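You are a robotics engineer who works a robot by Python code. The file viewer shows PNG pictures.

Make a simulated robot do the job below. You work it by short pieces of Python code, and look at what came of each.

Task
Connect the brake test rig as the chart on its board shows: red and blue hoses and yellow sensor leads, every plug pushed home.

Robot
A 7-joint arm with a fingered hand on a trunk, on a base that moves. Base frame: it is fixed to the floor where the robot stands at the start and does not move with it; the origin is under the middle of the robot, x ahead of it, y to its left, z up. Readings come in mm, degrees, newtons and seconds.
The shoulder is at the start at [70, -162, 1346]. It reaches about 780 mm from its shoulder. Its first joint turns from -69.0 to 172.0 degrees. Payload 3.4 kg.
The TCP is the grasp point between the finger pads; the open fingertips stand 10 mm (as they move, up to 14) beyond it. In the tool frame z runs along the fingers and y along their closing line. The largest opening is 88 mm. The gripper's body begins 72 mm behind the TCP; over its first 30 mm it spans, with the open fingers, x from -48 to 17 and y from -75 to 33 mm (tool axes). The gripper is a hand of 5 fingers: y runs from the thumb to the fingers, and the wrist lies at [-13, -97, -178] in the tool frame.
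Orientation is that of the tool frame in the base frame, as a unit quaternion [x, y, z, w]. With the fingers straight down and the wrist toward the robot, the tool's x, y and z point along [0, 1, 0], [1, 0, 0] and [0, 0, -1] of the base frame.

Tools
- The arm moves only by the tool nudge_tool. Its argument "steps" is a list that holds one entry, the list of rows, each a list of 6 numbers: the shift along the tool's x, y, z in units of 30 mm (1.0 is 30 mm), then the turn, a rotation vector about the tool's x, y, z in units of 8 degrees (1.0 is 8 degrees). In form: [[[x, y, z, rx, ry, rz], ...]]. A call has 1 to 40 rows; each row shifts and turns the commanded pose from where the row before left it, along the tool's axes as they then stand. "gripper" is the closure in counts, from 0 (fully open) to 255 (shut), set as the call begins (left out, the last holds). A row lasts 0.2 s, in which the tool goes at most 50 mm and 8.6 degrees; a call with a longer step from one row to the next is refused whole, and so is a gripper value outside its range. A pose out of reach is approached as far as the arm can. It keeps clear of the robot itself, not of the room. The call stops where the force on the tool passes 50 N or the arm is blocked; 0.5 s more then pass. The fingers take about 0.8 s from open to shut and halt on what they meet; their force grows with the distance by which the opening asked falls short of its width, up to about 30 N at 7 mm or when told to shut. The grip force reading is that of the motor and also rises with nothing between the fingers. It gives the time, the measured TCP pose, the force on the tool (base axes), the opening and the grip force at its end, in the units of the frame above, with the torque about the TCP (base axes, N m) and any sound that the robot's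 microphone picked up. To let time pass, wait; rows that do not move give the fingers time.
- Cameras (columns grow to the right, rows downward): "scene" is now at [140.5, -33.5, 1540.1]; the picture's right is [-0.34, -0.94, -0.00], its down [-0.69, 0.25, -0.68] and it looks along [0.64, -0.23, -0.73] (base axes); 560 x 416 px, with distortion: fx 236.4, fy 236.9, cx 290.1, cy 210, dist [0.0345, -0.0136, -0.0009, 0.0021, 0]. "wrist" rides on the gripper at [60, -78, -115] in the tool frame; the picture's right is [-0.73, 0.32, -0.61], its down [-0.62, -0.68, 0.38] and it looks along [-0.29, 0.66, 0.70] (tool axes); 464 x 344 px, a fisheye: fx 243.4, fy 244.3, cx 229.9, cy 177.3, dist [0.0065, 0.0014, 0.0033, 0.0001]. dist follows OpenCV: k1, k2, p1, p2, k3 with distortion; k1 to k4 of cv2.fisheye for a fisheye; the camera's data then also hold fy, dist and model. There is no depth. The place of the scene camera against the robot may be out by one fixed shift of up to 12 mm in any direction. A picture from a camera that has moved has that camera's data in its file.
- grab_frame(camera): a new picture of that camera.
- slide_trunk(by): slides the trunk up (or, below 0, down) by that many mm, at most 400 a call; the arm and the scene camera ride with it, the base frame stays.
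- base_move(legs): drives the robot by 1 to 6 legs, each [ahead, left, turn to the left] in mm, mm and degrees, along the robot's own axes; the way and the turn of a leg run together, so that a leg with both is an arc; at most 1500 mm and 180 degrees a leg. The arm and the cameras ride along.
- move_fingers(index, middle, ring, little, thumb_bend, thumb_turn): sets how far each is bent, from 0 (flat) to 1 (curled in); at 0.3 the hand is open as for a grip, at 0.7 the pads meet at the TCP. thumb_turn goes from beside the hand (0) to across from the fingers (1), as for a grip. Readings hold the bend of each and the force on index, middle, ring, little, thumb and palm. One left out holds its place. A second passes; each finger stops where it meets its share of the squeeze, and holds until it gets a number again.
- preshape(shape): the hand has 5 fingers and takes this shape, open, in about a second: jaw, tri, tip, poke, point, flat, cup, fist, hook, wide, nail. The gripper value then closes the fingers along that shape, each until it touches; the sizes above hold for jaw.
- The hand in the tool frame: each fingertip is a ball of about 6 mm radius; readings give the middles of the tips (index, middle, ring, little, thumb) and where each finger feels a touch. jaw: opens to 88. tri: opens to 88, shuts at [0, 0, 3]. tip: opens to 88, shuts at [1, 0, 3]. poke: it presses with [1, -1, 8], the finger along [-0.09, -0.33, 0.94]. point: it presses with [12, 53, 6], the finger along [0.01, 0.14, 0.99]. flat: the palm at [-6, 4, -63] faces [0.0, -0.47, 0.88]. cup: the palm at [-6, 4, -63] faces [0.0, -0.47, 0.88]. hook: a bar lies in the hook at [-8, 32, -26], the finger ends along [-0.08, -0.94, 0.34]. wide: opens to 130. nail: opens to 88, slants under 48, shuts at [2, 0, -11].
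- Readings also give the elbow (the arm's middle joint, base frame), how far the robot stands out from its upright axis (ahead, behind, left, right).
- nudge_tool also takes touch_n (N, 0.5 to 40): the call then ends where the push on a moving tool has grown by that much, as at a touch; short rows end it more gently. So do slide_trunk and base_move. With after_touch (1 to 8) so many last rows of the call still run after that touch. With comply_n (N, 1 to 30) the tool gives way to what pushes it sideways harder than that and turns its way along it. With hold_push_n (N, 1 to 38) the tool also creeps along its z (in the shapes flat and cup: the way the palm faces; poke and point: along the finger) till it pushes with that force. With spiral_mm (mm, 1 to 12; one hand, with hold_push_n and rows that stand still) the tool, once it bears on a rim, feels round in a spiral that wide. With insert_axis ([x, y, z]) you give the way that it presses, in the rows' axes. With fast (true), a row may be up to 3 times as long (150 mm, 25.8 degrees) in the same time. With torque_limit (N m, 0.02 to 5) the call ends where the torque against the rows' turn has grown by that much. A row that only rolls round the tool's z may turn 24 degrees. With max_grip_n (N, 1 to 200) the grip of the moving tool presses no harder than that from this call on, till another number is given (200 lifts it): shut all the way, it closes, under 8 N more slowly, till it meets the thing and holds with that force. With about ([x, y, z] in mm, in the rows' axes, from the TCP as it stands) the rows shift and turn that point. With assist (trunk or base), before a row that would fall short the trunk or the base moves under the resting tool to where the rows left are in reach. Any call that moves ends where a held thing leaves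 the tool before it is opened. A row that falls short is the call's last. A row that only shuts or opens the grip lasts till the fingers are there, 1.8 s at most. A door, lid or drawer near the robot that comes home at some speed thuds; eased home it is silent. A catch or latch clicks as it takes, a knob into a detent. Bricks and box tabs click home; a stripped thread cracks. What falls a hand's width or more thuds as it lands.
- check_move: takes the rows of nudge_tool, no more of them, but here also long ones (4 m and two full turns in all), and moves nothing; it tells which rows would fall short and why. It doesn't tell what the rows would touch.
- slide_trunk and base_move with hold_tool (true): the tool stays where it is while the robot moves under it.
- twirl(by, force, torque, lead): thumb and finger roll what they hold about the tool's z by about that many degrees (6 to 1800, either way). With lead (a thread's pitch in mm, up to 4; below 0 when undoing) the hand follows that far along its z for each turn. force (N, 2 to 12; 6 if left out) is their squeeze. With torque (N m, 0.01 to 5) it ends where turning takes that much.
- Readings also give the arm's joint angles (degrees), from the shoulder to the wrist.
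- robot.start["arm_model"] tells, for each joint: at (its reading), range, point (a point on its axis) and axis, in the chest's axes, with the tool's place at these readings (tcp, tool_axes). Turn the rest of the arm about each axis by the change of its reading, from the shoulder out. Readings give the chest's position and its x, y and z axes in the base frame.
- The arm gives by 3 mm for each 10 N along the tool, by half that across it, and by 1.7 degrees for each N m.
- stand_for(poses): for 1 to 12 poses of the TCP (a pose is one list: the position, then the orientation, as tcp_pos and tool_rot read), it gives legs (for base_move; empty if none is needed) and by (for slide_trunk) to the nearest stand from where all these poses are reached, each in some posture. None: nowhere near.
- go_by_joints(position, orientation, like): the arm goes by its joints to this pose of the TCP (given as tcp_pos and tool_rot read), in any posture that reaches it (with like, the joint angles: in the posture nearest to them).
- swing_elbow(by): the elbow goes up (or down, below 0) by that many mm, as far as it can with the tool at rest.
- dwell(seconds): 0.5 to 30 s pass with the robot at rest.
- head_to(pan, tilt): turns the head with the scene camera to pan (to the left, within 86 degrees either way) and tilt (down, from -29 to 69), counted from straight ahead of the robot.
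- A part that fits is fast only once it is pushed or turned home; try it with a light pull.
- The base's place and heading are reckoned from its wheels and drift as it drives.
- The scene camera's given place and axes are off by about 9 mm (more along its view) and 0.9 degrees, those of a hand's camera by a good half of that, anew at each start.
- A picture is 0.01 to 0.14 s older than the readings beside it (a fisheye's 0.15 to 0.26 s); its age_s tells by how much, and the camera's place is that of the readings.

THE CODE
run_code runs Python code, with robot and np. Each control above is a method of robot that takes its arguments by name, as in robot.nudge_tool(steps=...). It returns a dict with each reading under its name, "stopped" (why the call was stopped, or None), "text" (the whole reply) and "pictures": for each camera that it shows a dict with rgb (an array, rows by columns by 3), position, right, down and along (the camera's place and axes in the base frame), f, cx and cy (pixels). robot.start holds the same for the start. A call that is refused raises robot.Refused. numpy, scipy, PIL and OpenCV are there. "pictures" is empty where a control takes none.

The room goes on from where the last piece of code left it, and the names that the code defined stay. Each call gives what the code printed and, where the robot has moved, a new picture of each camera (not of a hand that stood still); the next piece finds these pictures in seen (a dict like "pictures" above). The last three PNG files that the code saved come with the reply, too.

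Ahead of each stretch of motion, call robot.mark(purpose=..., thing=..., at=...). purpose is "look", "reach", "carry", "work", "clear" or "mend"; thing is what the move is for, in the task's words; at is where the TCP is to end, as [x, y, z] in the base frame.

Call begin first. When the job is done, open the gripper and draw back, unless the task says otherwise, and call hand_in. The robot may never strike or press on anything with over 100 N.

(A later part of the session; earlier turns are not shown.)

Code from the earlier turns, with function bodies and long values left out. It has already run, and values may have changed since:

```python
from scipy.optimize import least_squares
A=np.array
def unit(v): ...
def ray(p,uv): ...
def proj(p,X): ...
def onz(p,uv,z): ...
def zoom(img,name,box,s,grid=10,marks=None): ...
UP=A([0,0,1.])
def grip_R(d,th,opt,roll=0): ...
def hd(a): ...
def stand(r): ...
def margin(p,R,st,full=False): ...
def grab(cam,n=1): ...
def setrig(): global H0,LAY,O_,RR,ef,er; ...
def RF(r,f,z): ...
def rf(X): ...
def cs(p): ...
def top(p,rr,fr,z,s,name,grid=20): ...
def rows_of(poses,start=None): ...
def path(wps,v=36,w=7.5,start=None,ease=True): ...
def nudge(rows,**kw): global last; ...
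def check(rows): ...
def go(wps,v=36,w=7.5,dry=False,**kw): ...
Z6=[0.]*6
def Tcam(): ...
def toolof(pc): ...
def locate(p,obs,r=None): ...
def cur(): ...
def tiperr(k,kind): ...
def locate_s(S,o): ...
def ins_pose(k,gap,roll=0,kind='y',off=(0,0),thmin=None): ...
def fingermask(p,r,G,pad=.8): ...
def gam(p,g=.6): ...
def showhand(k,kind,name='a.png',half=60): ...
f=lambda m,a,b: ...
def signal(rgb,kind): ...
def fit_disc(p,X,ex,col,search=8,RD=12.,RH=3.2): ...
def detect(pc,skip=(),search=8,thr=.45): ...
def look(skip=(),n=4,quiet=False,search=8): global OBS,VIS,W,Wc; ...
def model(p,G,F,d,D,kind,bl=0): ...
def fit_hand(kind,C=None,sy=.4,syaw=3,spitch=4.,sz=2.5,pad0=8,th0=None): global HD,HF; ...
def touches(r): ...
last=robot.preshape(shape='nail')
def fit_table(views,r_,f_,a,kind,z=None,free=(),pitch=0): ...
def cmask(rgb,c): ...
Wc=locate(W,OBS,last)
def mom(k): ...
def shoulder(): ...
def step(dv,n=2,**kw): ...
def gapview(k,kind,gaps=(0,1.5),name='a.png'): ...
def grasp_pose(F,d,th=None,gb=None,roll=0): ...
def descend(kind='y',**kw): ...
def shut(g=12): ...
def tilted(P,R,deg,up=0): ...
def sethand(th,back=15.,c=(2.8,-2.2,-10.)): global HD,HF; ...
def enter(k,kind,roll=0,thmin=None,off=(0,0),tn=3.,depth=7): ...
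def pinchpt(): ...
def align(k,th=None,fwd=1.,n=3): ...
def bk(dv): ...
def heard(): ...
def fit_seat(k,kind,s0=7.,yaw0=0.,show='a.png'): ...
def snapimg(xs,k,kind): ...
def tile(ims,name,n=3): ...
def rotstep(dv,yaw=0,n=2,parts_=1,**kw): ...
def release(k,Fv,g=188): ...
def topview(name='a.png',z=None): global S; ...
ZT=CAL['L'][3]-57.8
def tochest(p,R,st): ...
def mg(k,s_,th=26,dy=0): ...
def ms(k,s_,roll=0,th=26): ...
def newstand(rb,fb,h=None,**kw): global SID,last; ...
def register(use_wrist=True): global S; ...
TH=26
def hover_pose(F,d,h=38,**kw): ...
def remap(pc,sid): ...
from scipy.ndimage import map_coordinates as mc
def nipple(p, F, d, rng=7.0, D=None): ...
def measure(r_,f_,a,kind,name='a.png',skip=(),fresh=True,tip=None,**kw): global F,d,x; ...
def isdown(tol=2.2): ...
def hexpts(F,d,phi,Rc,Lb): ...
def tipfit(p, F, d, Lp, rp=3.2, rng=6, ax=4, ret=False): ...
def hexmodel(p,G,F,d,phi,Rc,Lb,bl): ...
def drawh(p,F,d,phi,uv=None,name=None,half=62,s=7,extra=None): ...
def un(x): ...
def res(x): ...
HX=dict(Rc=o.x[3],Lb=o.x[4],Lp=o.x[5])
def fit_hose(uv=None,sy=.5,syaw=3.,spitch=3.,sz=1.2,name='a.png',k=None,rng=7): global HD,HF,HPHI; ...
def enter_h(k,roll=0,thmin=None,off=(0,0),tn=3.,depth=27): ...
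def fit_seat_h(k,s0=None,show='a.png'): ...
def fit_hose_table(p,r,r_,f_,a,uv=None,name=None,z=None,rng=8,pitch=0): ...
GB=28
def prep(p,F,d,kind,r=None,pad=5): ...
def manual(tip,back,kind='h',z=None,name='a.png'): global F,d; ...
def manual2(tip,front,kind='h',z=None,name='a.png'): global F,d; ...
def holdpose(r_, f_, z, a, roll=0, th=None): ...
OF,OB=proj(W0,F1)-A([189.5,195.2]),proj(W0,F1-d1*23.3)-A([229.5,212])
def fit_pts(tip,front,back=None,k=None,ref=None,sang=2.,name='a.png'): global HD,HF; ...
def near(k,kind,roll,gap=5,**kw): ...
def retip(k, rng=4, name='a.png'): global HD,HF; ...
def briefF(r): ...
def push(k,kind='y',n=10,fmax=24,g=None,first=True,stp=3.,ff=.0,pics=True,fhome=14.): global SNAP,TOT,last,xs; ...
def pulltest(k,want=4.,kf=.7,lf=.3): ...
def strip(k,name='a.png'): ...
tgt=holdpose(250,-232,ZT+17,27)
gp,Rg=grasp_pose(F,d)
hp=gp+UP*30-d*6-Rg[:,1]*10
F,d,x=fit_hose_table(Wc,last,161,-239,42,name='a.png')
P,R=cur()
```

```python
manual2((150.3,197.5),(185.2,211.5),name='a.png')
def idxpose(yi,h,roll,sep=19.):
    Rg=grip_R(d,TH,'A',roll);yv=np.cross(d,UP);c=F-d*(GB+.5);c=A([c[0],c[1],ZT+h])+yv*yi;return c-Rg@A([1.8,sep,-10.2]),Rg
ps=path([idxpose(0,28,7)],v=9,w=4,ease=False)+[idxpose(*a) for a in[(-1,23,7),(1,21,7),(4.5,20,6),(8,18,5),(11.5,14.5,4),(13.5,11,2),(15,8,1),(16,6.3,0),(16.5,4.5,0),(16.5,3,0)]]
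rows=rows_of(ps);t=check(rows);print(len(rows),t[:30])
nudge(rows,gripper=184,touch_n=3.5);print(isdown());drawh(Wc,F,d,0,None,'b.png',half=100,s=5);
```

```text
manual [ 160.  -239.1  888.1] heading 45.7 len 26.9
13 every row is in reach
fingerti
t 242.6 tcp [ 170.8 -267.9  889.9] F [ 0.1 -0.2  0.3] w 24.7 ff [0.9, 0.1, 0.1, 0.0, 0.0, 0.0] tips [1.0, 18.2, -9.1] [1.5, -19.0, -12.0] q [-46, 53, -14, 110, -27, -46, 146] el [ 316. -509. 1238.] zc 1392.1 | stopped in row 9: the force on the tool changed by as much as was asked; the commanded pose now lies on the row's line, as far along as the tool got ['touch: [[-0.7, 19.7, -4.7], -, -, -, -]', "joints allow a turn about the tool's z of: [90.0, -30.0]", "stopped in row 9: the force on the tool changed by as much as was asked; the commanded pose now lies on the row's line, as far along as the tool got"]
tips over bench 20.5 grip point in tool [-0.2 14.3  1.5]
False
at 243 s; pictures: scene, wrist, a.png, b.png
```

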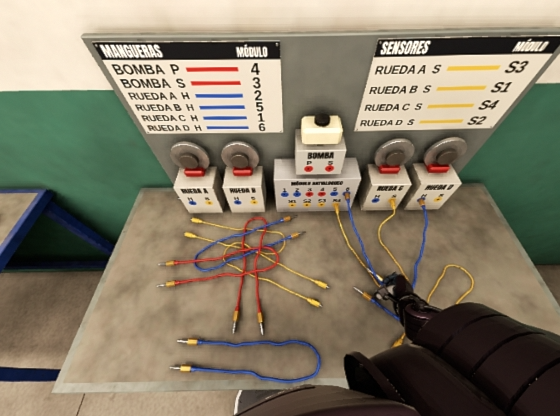

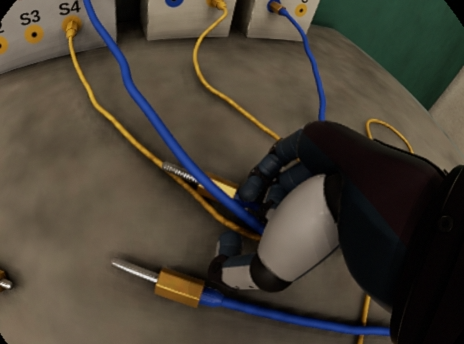

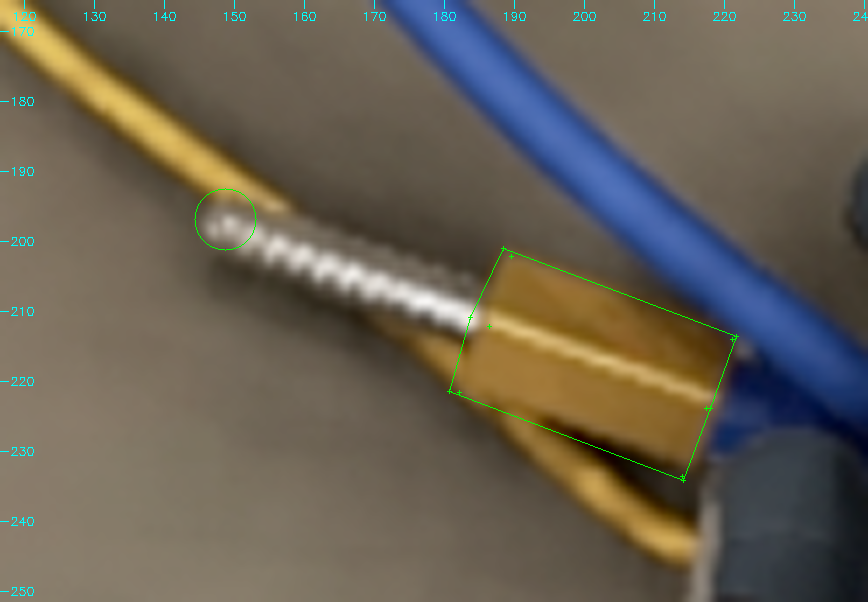

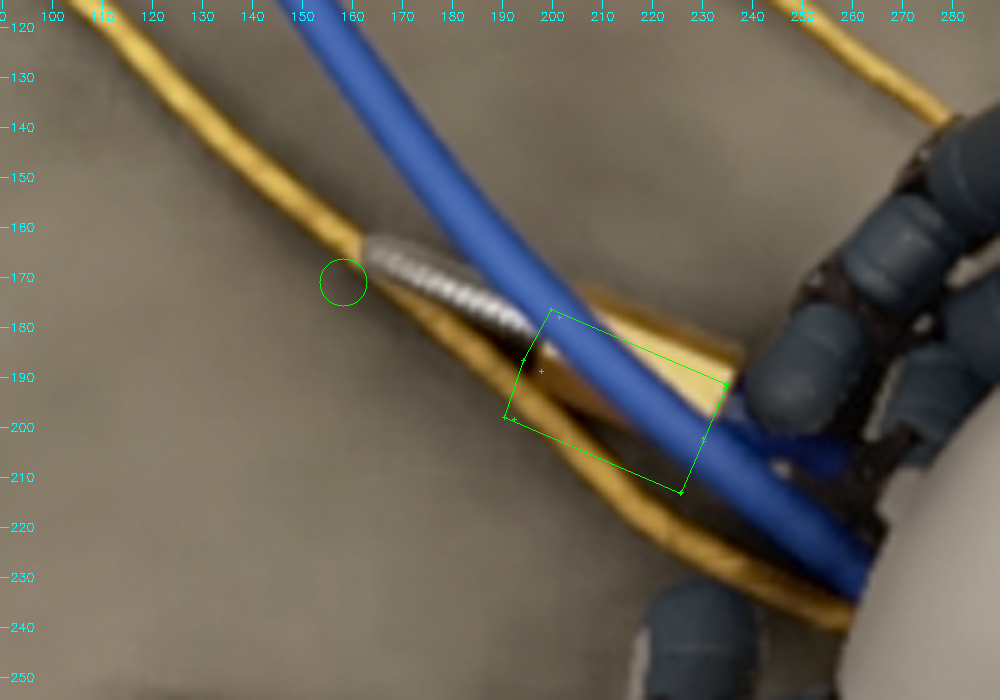

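```python
def widths(p,pts,col='b',half=12):
    I=p['rgb'].astype(float);sg=(I[...,2]-I[...,0]) if col=='b' else (I[...,0]-I[...,2]);pts=A(pts,float);out=[]
    for a,b in zip(pts,pts[1:]):
        e=unit(b-a);n=A([-e[1],e[0]]);c=(a+b)/2;ts=np.arange(-half,half+.01,.1);w=[];cs_=[]
        for s in np.arange(-3,3.1,1):
            pr=mc(sg,(c+e*s+ts[:,None]*n)[:,::-1].T,order=3);g=np.gradient(pr);i0=np.argmax(pr)
            lo=np.median(pr[:15]);hi=np.median(pr[-15:])
            l=np.argmax(g[:max(i0,1)]);r_=i0+np.argmin(g[i0:]);w.append((ts[l],ts[r_]))
        l,r_=np.median(w,0);ang=np.arccos(ray(p,c+n*l)@ray(p,c+n*r_));out.append((c+n*(l+r_)/2,ang))
    return out
o=widths(Wc,[(235,301),(260,309),(290,317),(320,324),(350,329),(380,331)])
for c,a in o: X=onz(Wc,c,ZT+3.5);print('B4a',c,rf(X),'dia %.2f'%(a*np.linalg.norm(X-Wc['position'])))
dia=np.median([a*np.linalg.norm(onz(Wc,c,ZT+3.5)-Wc['position']) for c,a in o])
for c,a in widths(Wc,[(100,25),(122,60),(130,85),(150,113),(168,140),(185,161),(200,177),(220,195),(240,213),(255,225)]):
    print('B3',c,'w %.1f'%(a*243),rf(Wc['position']+ray(Wc,c)*dia/a),'in tool',cur()[1].T@(Wc['position']+ray(Wc,c)*dia/a-cur()[0]))
S=grab('scene',4);zoom(gam(S,.8)['rgb'],'a.png',[325,185,480,345],7);zoom(gam(Wc,.55)['rgb'],'b.png',[190,130,330,290],6);print(last['fingertips'])
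```

```text
B4a [246.5 308.2] [ 159.8 -319.4  884.3] dia 5.13
B4a [274.5 314.8] [ 173.1 -330.2  884.3] dia 5.49
B4a [304.8 321.5] [ 188.3 -343.1  884.3] dia 5.27
B4a [334.9 326.9] [ 205.2 -357.5  884.3] dia 5.55
B4a [365.  330.3] [ 224.8 -373.6  884.3] dia 5.61
B3 [110.1  43.1] w 7.1 [ 121.2 -141.7  945.8] in tool [137.8  51.9   1.5]
B3 [125.2  72.8] w 8.1 [ 129.1 -172.1  936.5] in tool [109.   36.5  -1. ]
B3 [139.3  99.5] w 9.0 [ 134.6 -197.1  931.8] in tool [87.2 22.9 -5.1]
B3 [159.2 126.3] w 9.6 [ 142.5 -216.   925.2] in tool [67.1 15.5 -6.9]
B3 [176.9 150.2] w 9.9 [ 148.9 -230.7  919.2] in tool [50.9 10.  -7.6]
B3 [192.6 168.9] w 10.2 [ 153.9 -243.6  916.9] in tool [ 38.3   4.5 -10.8]
B3 [209.8 186.2] w 10.3 [ 160.3 -254.2  913. ] in tool [ 25.7   1.7 -12.3]
B3 [230.1 203.9] w 9.8 [ 170.1 -263.7  904.2] in tool [  9.7   2.5 -10.5]
B3 [248.1 218.2] w 10.1 [ 174.8 -276.1  907.1] in tool [ -0.   -3.3 -18. ]
[[1.0, 18.2, -9.1], [-7.0, -3.7, -40.2], [-21.0, -6.4, -45.9], [-30.9, -6.3, -52.1], [1.5, -19.0, -12.0]]
at 243 s; pictures: a.png, b.png
```

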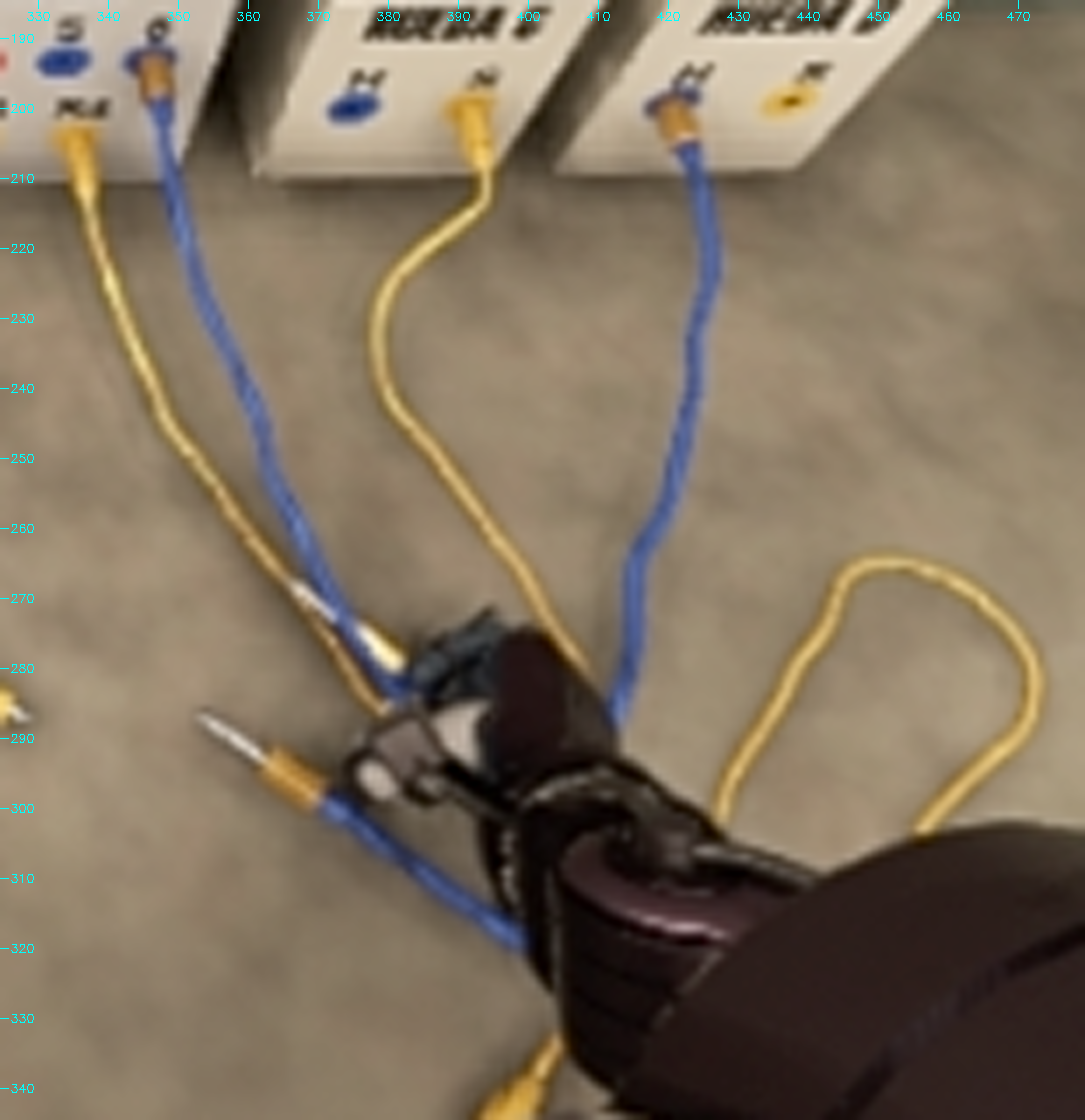

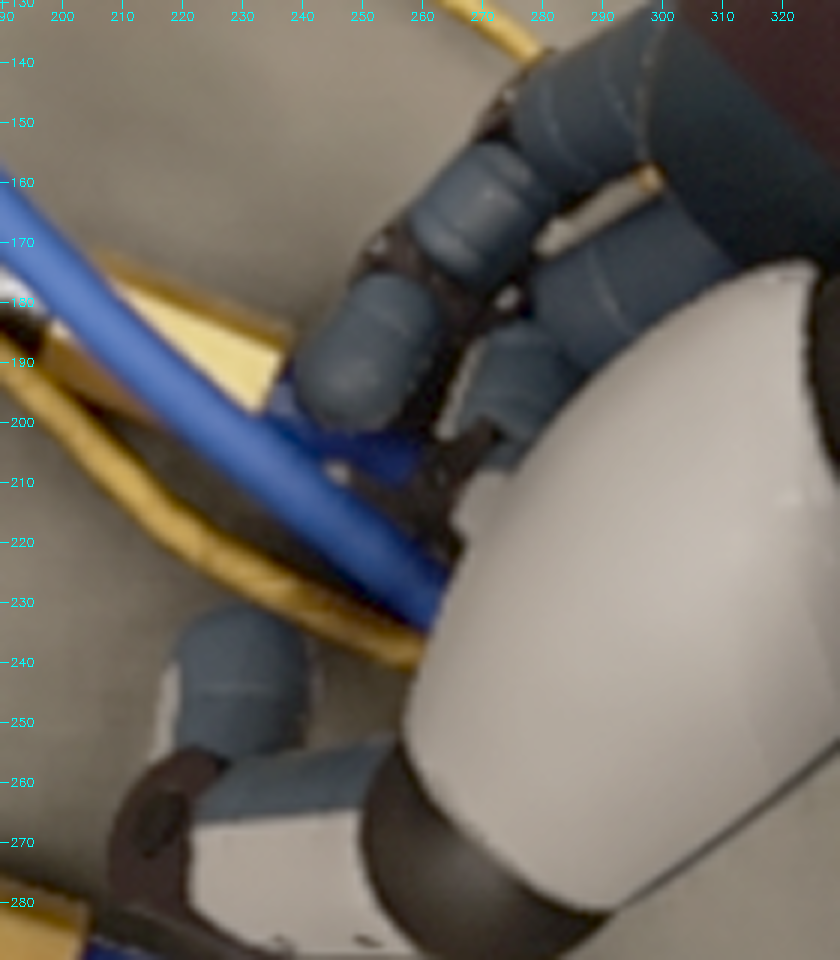

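```python
manual2((166.5,166.),(201.,181.5),name=None)
yv=np.cross(d,UP);gp,Rg=grasp_pose(F,d);P,R=cur();print(rf(F-d*GB))
robot.mark(purpose='mend',thing='blue hose plug for C H',at=gp.tolist())
at=lambda y,x,h:(gp+yv*y+d*x+UP*(h-7.3),Rg)
go([(P+UP*22+yv*3,R),at(5,0,60),at(48,12,56),at(64,14,38),at(58,14,25),at(25,10,24.5),at(0,0,24.5)],v=18,w=5)
look(quiet=True);drawh(Wc,F,d,0,None,'a.png',half=110,s=5);P,R=cur();print('grip point in tool',R.T@(F-d*GB-P),R.T@d*100)
```

```text
manual [ 164.8 -235.5  888.1] heading 45.0 len 26.1
[ 184.6 -255.3  888.1]
t 246.0 tcp [ 181.9 -249.4  894.2] F [-0.1  1.4  0.2] w 24.7 ff [0.0, 0.0, 0.1, 0.1, 0.0, 0.0] tips [2.1, 17.6, -10.7] [2.1, -17.9, -11.7] q [-45, 51, -12, 108, -30, -47, 144] el [ 307. -516. 1230.] zc 1393.2 | None ["joints allow a turn about the tool's z of: [90.0, -50.0]"]
grip point in tool [-8.1 -0.7  4.6] [89.9  0.1 43.7]
at 246 s; pictures: scene, wrist, a.png
```

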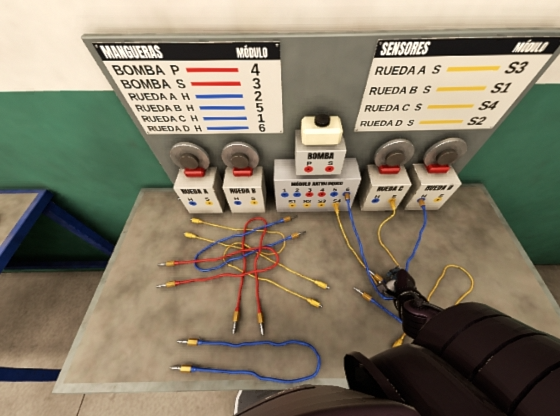

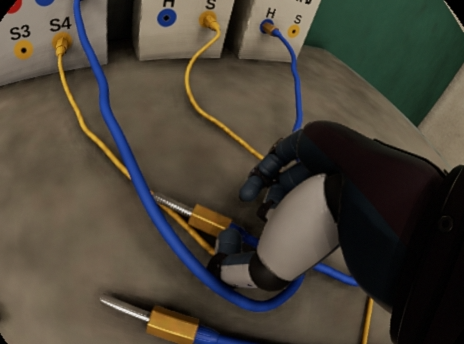

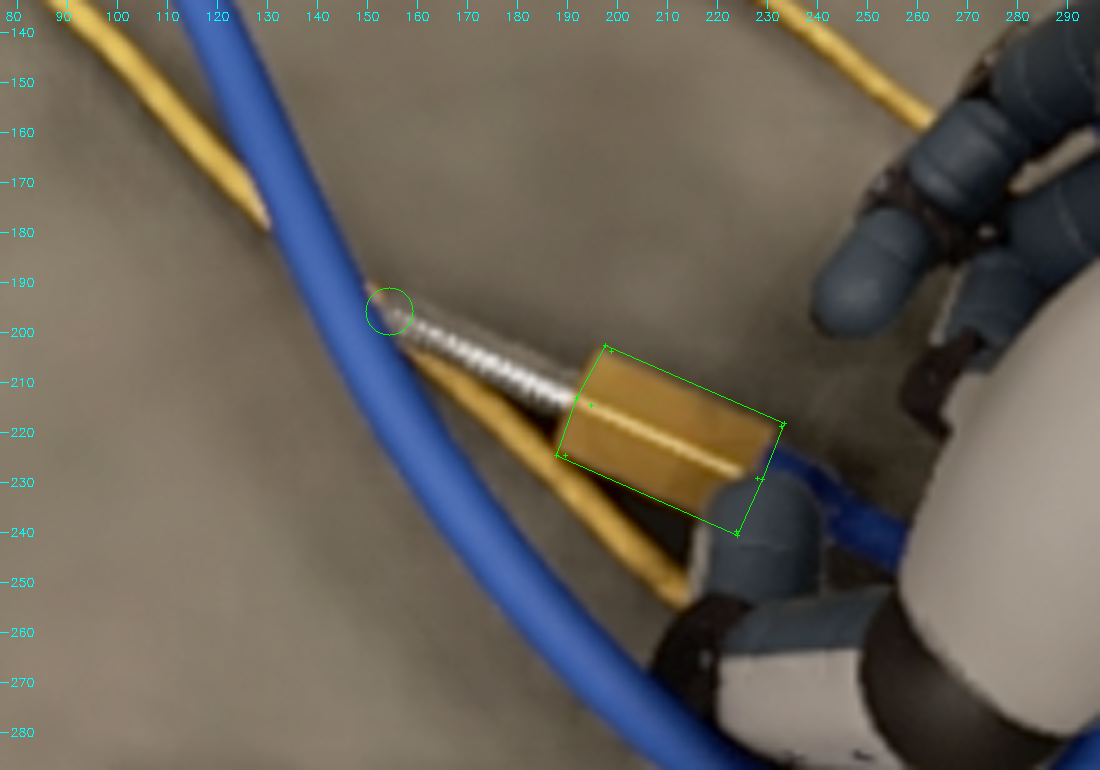

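```python
gp,Rg=grasp_pose(F,d,roll=5,gb=28.5);gp=gp+np.cross(d,UP)*2.5
robot.mark(purpose='reach',thing='blue hose plug for C H',at=gp.tolist())
nudge(rows_of([(gp+UP*h,Rg) for h in(13,9,5,2,0,-2,-4)]),touch_n=3.5)
print(isdown());drawh(Wc,F,d,0,None,'a.png',half=90,s=5);P,R=cur();print('tips',rf(P+R@A(last['fingertips'][0]))[2]-ZT,rf(P+R@A(last['fingertips'][4]))[2]-ZT)
```

```text
t 247.8 tcp [ 186.  -250.4  878.7] F [0.3 2.  2.9] w 26.3 ff [0.1, 0.0, 0.1, 0.0, 0.0, 0.0] tips [2.1, 17.6, -10.7] [1.6, -18.5, -11.9] q [-43, 52, -13, 105, -24, -42, 144] el [ 311. -506. 1233.] zc 1393.2 | stopped in row 7: the force on the tool changed by as much as was asked; the commanded pose now lies on the row's line, as far along as the tool got ["joints allow a turn about the tool's z of: [110.0, -30.0]", "stopped in row 7: the force on the tool changed by as much as was asked; the commanded pose now lies on the row's line, as far along as the tool got"]
tips over bench 9.1 grip point in tool [ 1.3 -4.3 -8.8]
True
tips 7.542986258946939 11.400343273521571
at 248 s; pictures: scene, wrist, a.png
```

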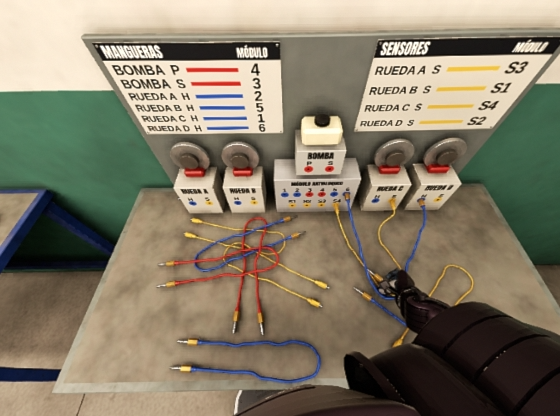

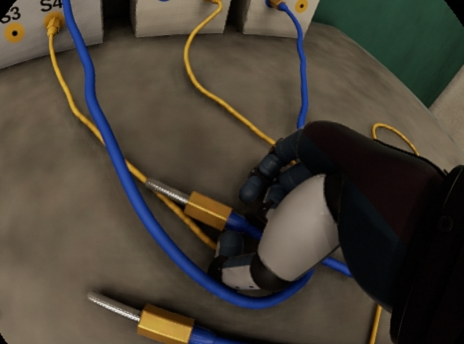

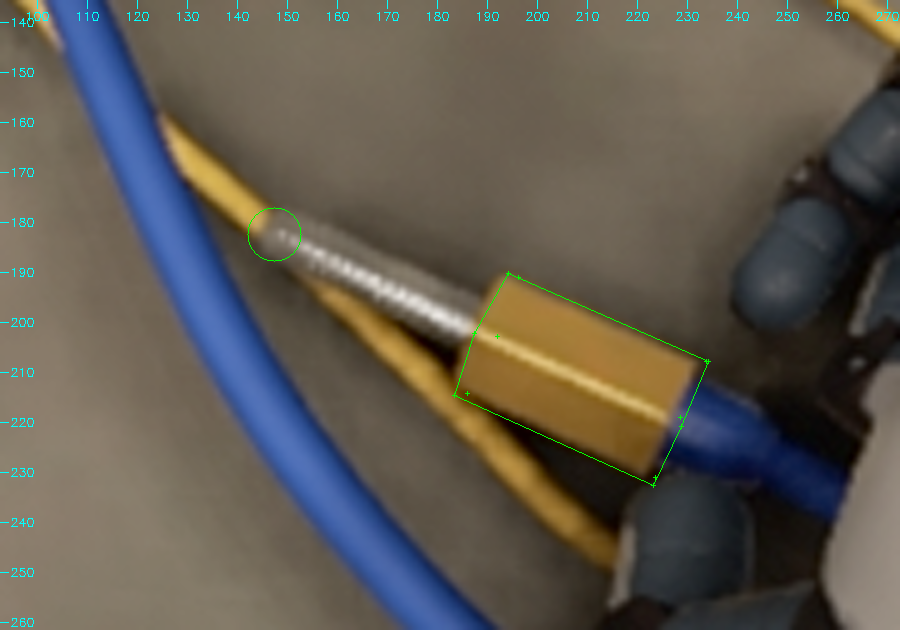

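```python
P,R=cur();P2,R2=tilted(P,R,-3.5,-1.2);print('tilt now',np.degrees(np.arcsin((R2.T@d)[2])))
nudge(rows_of([(P2-d*.5,R2)])+[Z6]);print(isdown())
shut(16);look(quiet=True);drawh(Wc,F,d,0,None,'a.png',half=90,s=5);P,R=cur();print('grip point in tool',R.T@(F-d*GB-P),R.T@d*100)
```

```text
tilt now 21.985233356800254
t 248.5 tcp [ 185.6 -249.9  878.3] F [-0.3  1.1  1.8] w 25.3 ff [0.0, 0.0, 0.1, 0.0, 0.1, 0.0] tips [2.1, 17.6, -10.7] [0.2, -19.3, -11.5] q [-41, 54, -15, 106, -20, -45, 140] el [ 312. -495. 1233.] zc 1393.2 | None ["joints allow a turn about the tool's z of: [100.0, -30.0]"]
tips over bench 8.8 grip point in tool [ 1.4 -2.8 -9.2]
True
t 251.7 tcp [ 185.6 -250.4  876.2] F [2.2 2.  3.1] w 1.5 ff [17.2, 0.0, 0.1, 0.0, 17.4, 0.0] tips [3.2, 3.8, -9.8] [1.9, -14.0, -10.8] q [-41, 54, -15, 105, -20, -45, 140] el [ 310. -495. 1234.] zc 1393.2 | None ['mean force: [0.73, -2.16, 3.04]', 'touch: [[4.7, 0.5, -5.8], -, -, -, [4.2, -11.0, -7.5]]', "joints allow a turn about the tool's z of: [100.0, -30.0]"]
grip point in tool [  1.8  -5.5 -11.3] [92.5  0.7 38.1]
at 252 s; pictures: scene, wrist, a.png
```

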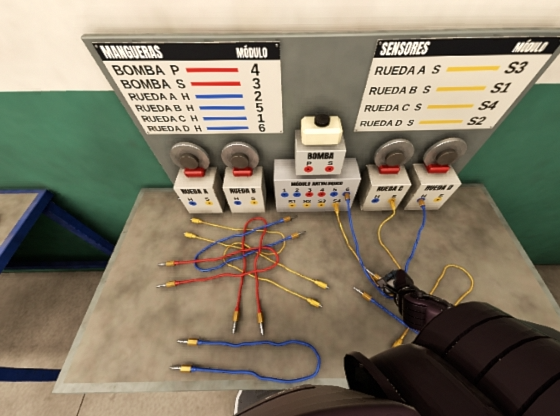

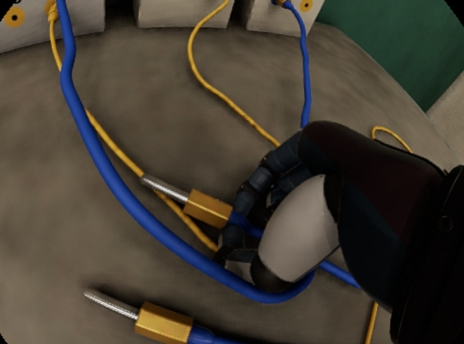

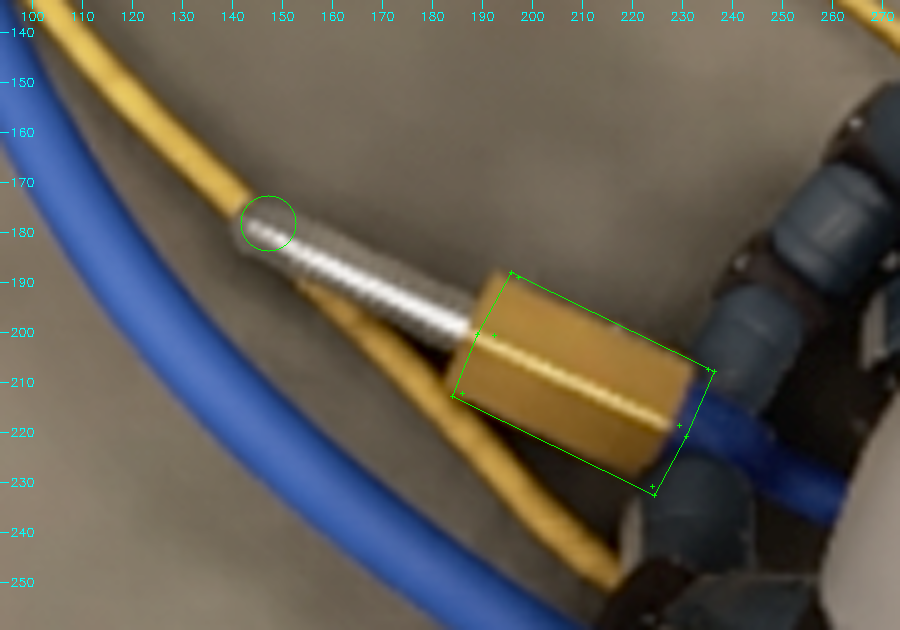

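```python
P,R=cur();HF,HD=R.T@(F+d*1-P),R.T@d;REF=(HF.copy(),HD.copy())
pt,Rt=ins_pose('CH',16,0,'h',thmin=24)
robot.mark(purpose='carry',thing='blue hose plug to C H',at=pt.tolist())
ps=[(P+UP*h,R) for h in(1,2.2,3.7,6,10)]
ps+=path([holdpose(203,-222,912,33,3,23),holdpose(208,-150,934,12,0,24),(pt,Rt)],v=24,w=5,start=ps[-1],ease=True)
rows=rows_of(ps);t=check(rows);print(len(rows),t[:30])
if t.startswith('every'):
    nudge(rows+[Z6]);look();fit_hose(k='CH',rng=10);tiperr('CH','h')
```

```text
16 every row is in reach
fingerti
t 255.4 tcp [208.8 -73.7 925.3] F [-0.  -0.5  0.4] w 0.4 ff [10.0, 0.0, 0.0, 0.0, 10.0, 0.1] tips [3.0, 2.2, -10.6] [-0.3, -14.1, -10.7] q [0, 31, -1, 86, -12, -81, 123] el [ 182. -407. 1130.] zc 1393.0 | None ['touch: [[2.7, -0.2, -9.6], -, -, -, [1.1, -10.0, -10.7]]', "joints allow a turn about the tool's z of: [0.0, -360.0]"]
vis [207.  -73.9 924.8] cam [ 130.1  -65.6 1049.8] {'CH': [0.1, -0.1], 'DS': [-0.1, 0.0]} []
in hand F [25.6 -3.6  5.9] pitch 30.4(+-0.8) yaw 4.5(+-0.5) pinch [ 0.3 -5.8 -8.9] fingers [  1.4  -5.4 -10.6] back 29.4 tip [52.6 -1.1 21.7] bl 0.34 phi 6 uv [150.2 183.6]
tip-socket [2.95, -17.34, -12.4] yaw -4.3 pitch -6.5
at 255 s; pictures: scene, wrist, a.png
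```

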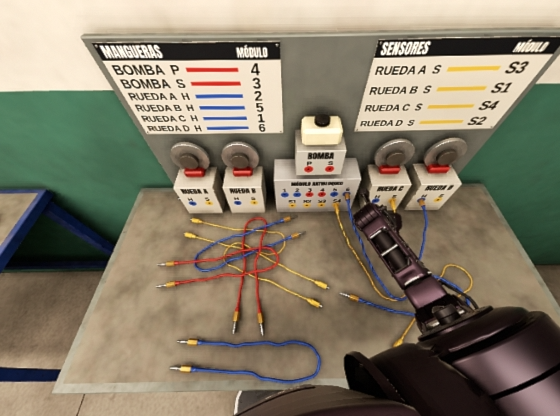

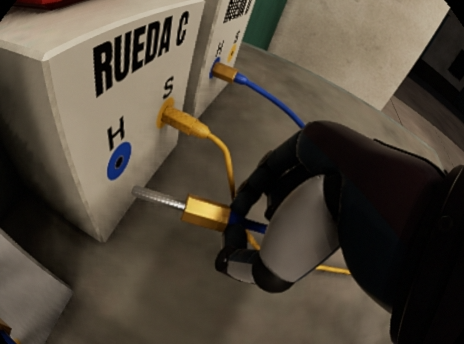

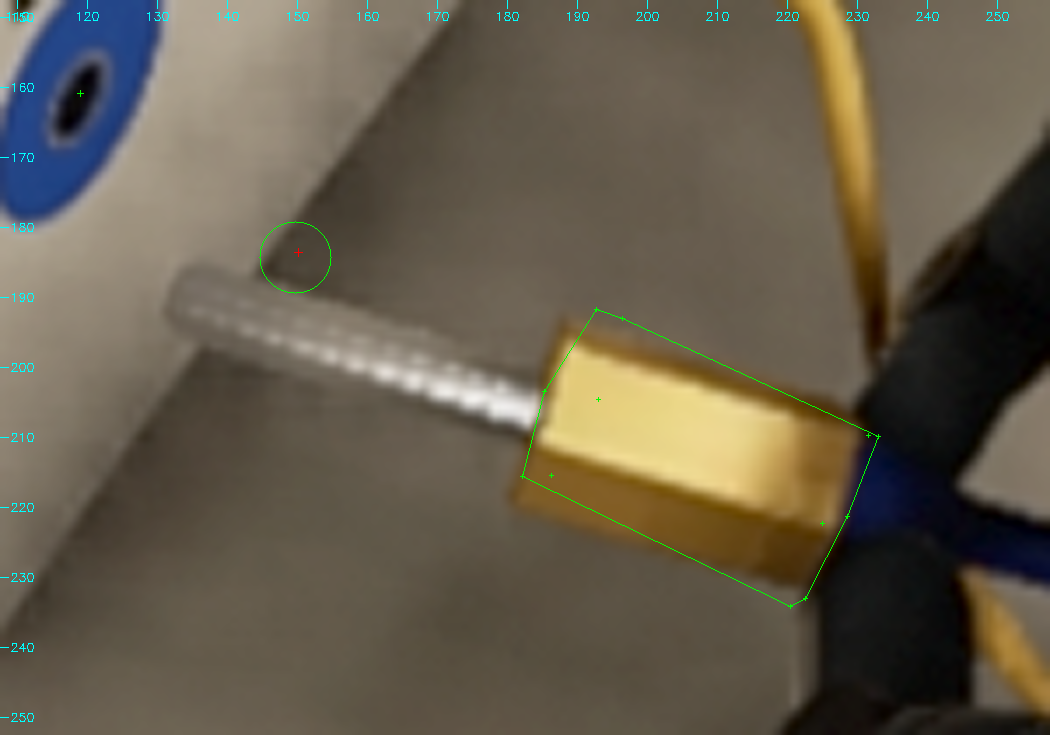

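```python
def fit_pts(tip,front,back=None,k=None,ref=None,sang=2.,name='a.png',auto=True,syaw=5.):
    global HF,HD
    P,R=cur();f0,d0_=ref or REF;t0=np.degrees(np.arctan2(d0_[2],d0_[0]));y0=np.degrees(np.arcsin(d0_[1]))
    def un(x):
        t,y=np.radians(x[3]),np.radians(x[4]);return x[:3],A([np.cos(t)*np.cos(y),np.sin(y),np.sin(t)*np.cos(y)])
    ti,tt=A(last['fingertips'][0]),A(last['fingertips'][4]);C=(ti+tt)/2+[.4,.3,-.4];u0=unit(np.cross([0,1,0],d0_));uv=A(tip,float);x=np.r_[f0,t0,y0]
    def res(x):
        f_,d_=un(x);c=f_+d_*((C-f_)@d_);pr=lambda v:proj(Wc,P+R@v)
        return np.r_[(pr(f_+d_*(HX['Lp']-3.2))-uv)/.3,(pr(f_)-OF-front)/.5,(pr(f_-d_*23.3)-OB-back)/.6 if back is not None else [],(c[1]-C[1])/.8,((c-C)@u0)/1.,(x[4]-y0)/syaw,(x[3]-t0)/sang]
    for it in range(2 if auto else 1):
        if it: uv,sc,_=tipfit(Wc,P+R@HF,R@HD,HX['Lp'],rng=1.5,ax=1.5)
        o=least_squares(res,x);x=o.x;HF,HD=un(x)
    c=HF+HD*((C-HF)@HD);cov=np.linalg.inv(o.jac.T@o.jac)
    print('in hand F',HF,'pitch %.1f(+-%.1f) yaw %.1f(+-%.1f)'%(x[3],cov[3,3]**.5,x[4],cov[4,4]**.5),'pinch',c,'fingers',C,'back %.1f'%((HF-c)@HD),'tip',HF+HD*HX['Lp'],'uv',uv,'res',o.fun.round(1))
    if name: drawh(Wc,P+R@HF,R@HD,0,uv,name,half=75 if k else 62,extra=[proj(Wc,RF(*LAY[k]))] if k else None)
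HPHI=0;fit_pts((136.5,191),(184,206),(226.3,219),'CH',sang=3);tiperr('CH','h')
st=stand(last)
for ro in(0,10,20):
    for gap in(5,-36):
        p,R=ins_pose('CH',gap,ro,'h',thmin=24);m,q,el=margin(p,R,st,True);print(ro,gap,round(m),q.round(),check(rows_of(path([(p,R)],v=8,w=3)))[:200].split('fingertips')[0])
S=grab('scene',3);top(gam(cs(S),.85),(-60,560),(-520,20),ZT+5,1.8,'c.png',50);
```

```text
in hand F [ 28.7 -10.1   0.7] pitch 24.3(+-1.2) yaw -9.2(+-0.7) pinch [  2.   -5.4 -11.4] fingers [  1.8  -5.6 -11. ] back 29.7 tip [ 56.9 -15.1  13.4] uv [136.9 191. ] res [-0.  -0.   0.3 -0.2 -0.4  0.5  0.4  0.4 -1.9  0.6]
tip-socket [-10.92, -16.82, -3.04] yaw 9.4 pitch -0.4
0 5 24 [ 20.  -5.  47.  80. -52. -62.  92.] every row is in reach

0 -36 30 [ 30.  -3.  55.  68. -61. -56.  93.] every row is in reach

10 5 23 [ 24.  -6.  57.  82. -43. -63.  80.] every row is in reach

10 -36 30 [ 34.  -3.  64.  71. -52. -57.  80.] every row is in reach

20 5 24 [ 36.  -7.  75.  83. -40. -63.  63.] every row is in reach

20 -36 30 [ 44.  -3.  82.  71. -50. -55.  64.] every row is in reach
at 255 s; pictures: scene, wrist, a.png, c.png
```

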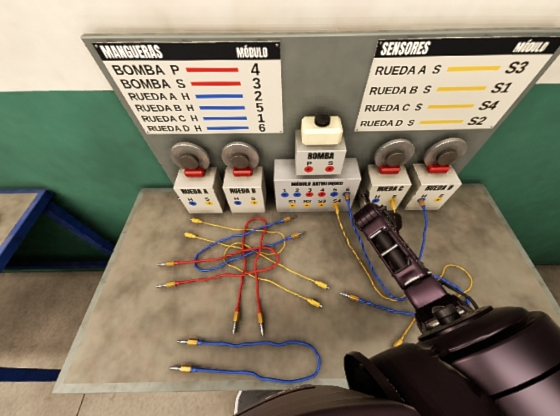

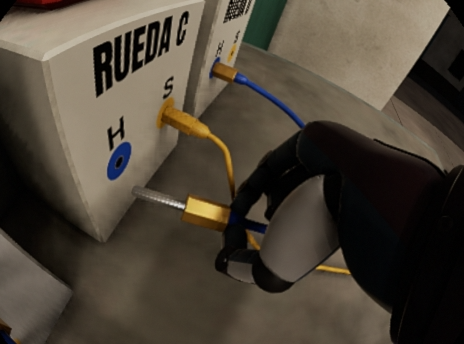

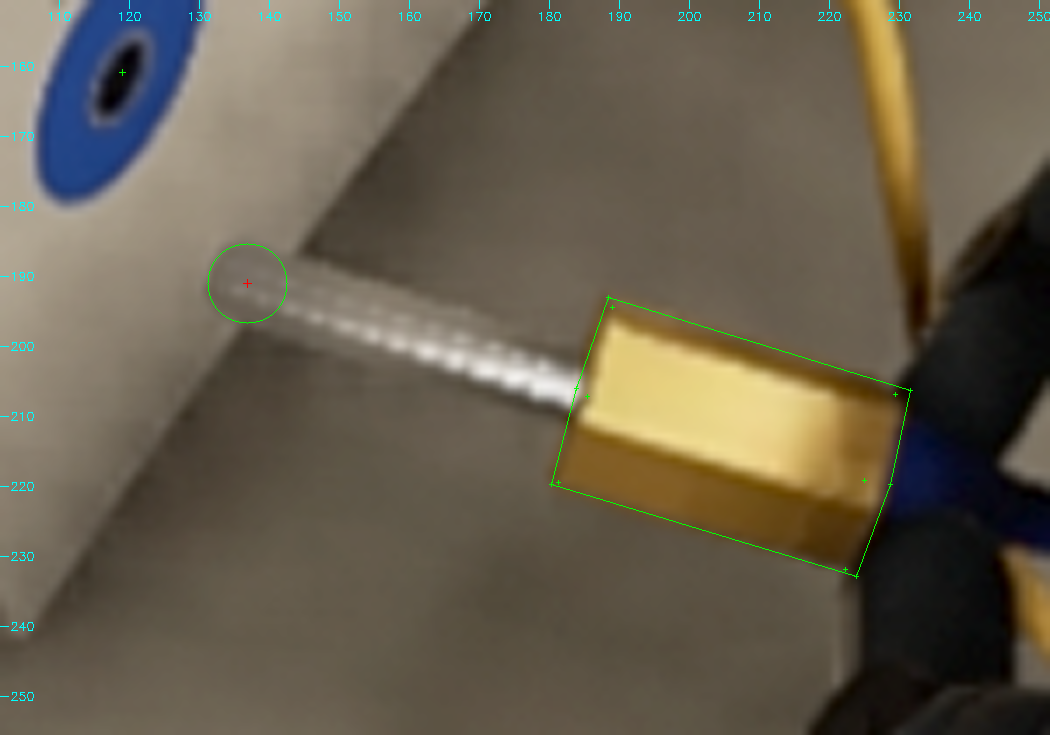

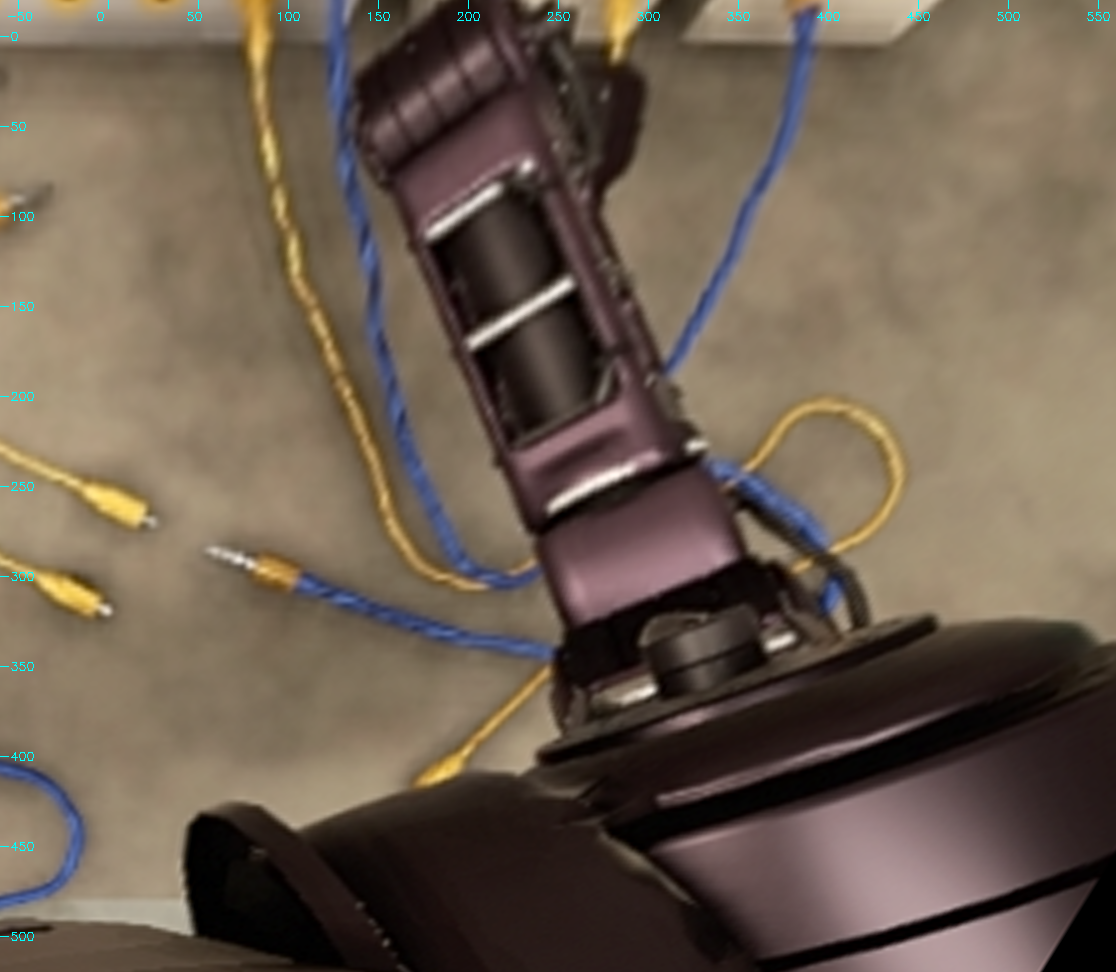

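```python
p,R=ins_pose('CH',-33,13,'h',thmin=26);print('camera at home',rf(p+R@A([60,-78,-115.])))
near('CH','h',13,6,thmin=26);look();retip('CH',rng=7);tiperr('CH','h')
```

```text
camera at home [ 159.6  -10.1 1067.9]
t 257.3 tcp [206.7 -63.9 925.8] F [ 0.3  0.6 -0.7] w 0.4 ff [9.9, 0.0, 0.1, 0.0, 9.9, 0.0] tips [3.0, 2.2, -10.6] [-0.3, -14.1, -10.7] q [3, 25, 12, 84, -7, -81, 120] el [ 155. -399. 1118.] zc 1392.6 | None ['touch: [[3.4, -0.4, -10.7], -, -, -, [0.7, -9.8, -11.3]]', "joints allow a turn about the tool's z of: [0.0, -360.0]"]
vis [206.2 -64.5 925.7] cam [ 160.2  -49.4 1064.4] {'CH': [-0.0, -0.1], 'DS': [0.0, 0.1]} []
tip uv [137.5 193. ] 1.56 moved [-1.  -0.6  0.3]
tip-socket [-0.33, -6.88, 0.79] yaw 0.6 pitch 1.5
at 257 s; pictures: scene, wrist, a.png
```

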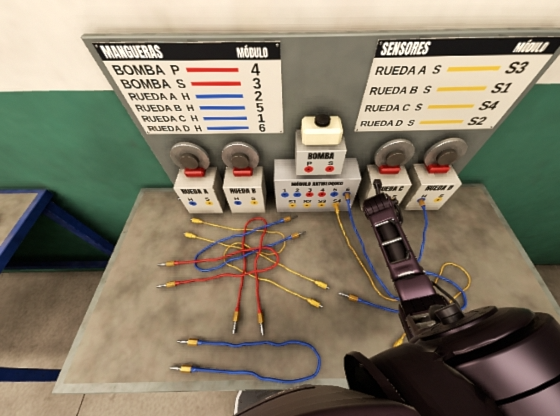

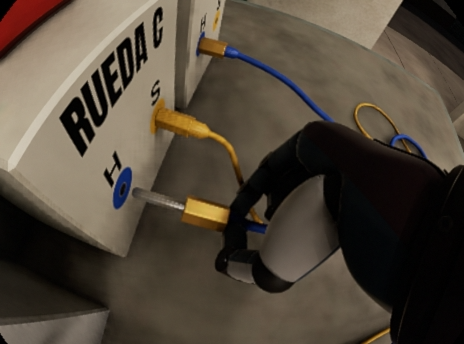

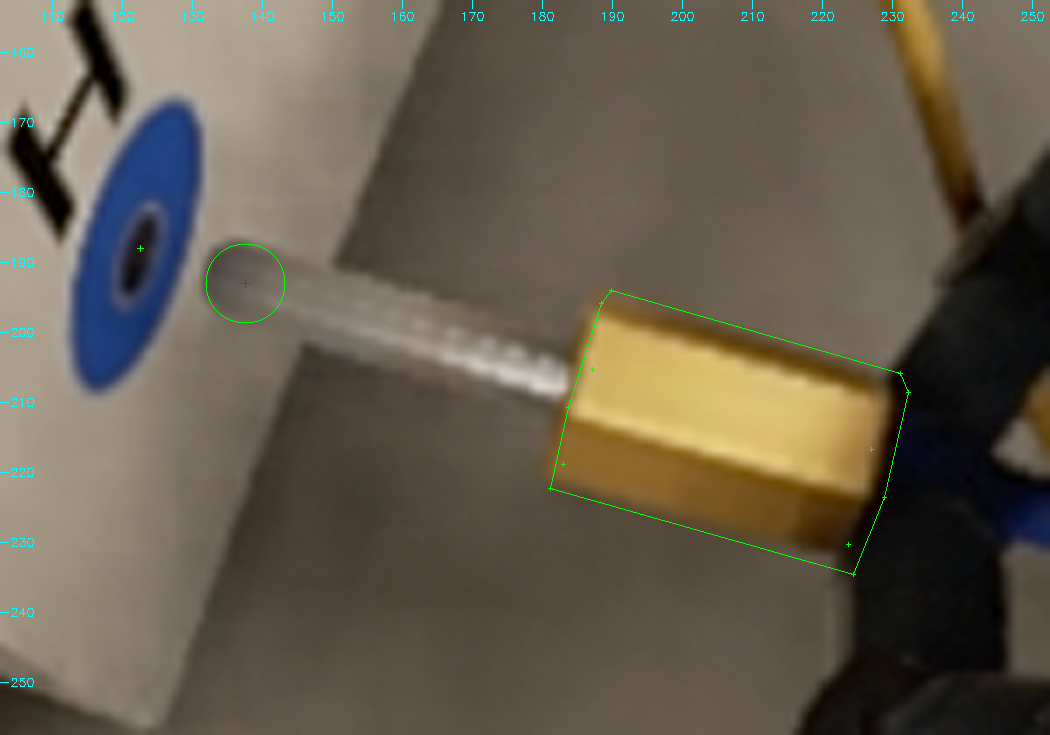

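```python
fit_pts((137.5,193),(184,207),(225.5,219.5),'CH',sang=3,syaw=8,name=None);tiperr('CH','h')
enter_h('CH',14,thmin=26,tn=4.);mom('CH');look();tiperr('CH','h');P,R=cur();drawh(Wc,P+R@HF,R@HD,HPHI,None,'a.png',half=75,extra=[proj(Wc,RF(*LAY['CH']))]);
```

```text
in hand F [28.1 -9.8  2.1] pitch 26.2(+-1.1) yaw -8.6(+-0.7) pinch [  1.7  -5.3 -10.9] fingers [  1.8  -5.6 -11. ] back 29.7 tip [ 55.9 -14.5  15.8] uv [137.5 192.7] res [-0.1 -0.1 -0.1 -0.3  0.3  0.5  0.4 -0.2 -1.1  1.3]
tip-socket [0.58, -6.15, -1.32] yaw -0.3 pitch 0.1
t 260.4 tcp [206.7 -48.1 925.7] F [-1.  -1.5 -0.3] w 0.2 ff [13.5, 0.1, 0.0, 0.0, 14.0, 0.1] tips [3.0, 2.2, -10.6] [-0.9, -13.4, -11.2] q [6, 25, 12, 79, -6, -80, 119] el [ 151. -381. 1120.] zc 1393.6 | stopped in row 13: the force on the tool changed by as much as was asked; the commanded pose now lies on the row's line, as far along as the tool got ['touch: [[2.8, 0.2, -10.4], -, -, -, [1.0, -10.2, -11.5]]', "joints allow a turn about the tool's z of: [0.0, -200.0]", "stopped in row 13: the force on the tool changed by as much as was asked; the commanded pose now lies on the row's line, as far along as the tool got"]
F [-1.  -1.5 -0.3] M about hole [ 26.9  16.2 -85.2]
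vis [206.6 -47.9 925.8] cam [ 164.1  -32.7 1065.7] {} []
tip-socket [1.42, 10.48, -1.07] yaw -0.5 pitch 0.1
at 260 s; pictures: scene, wrist, a.png
```

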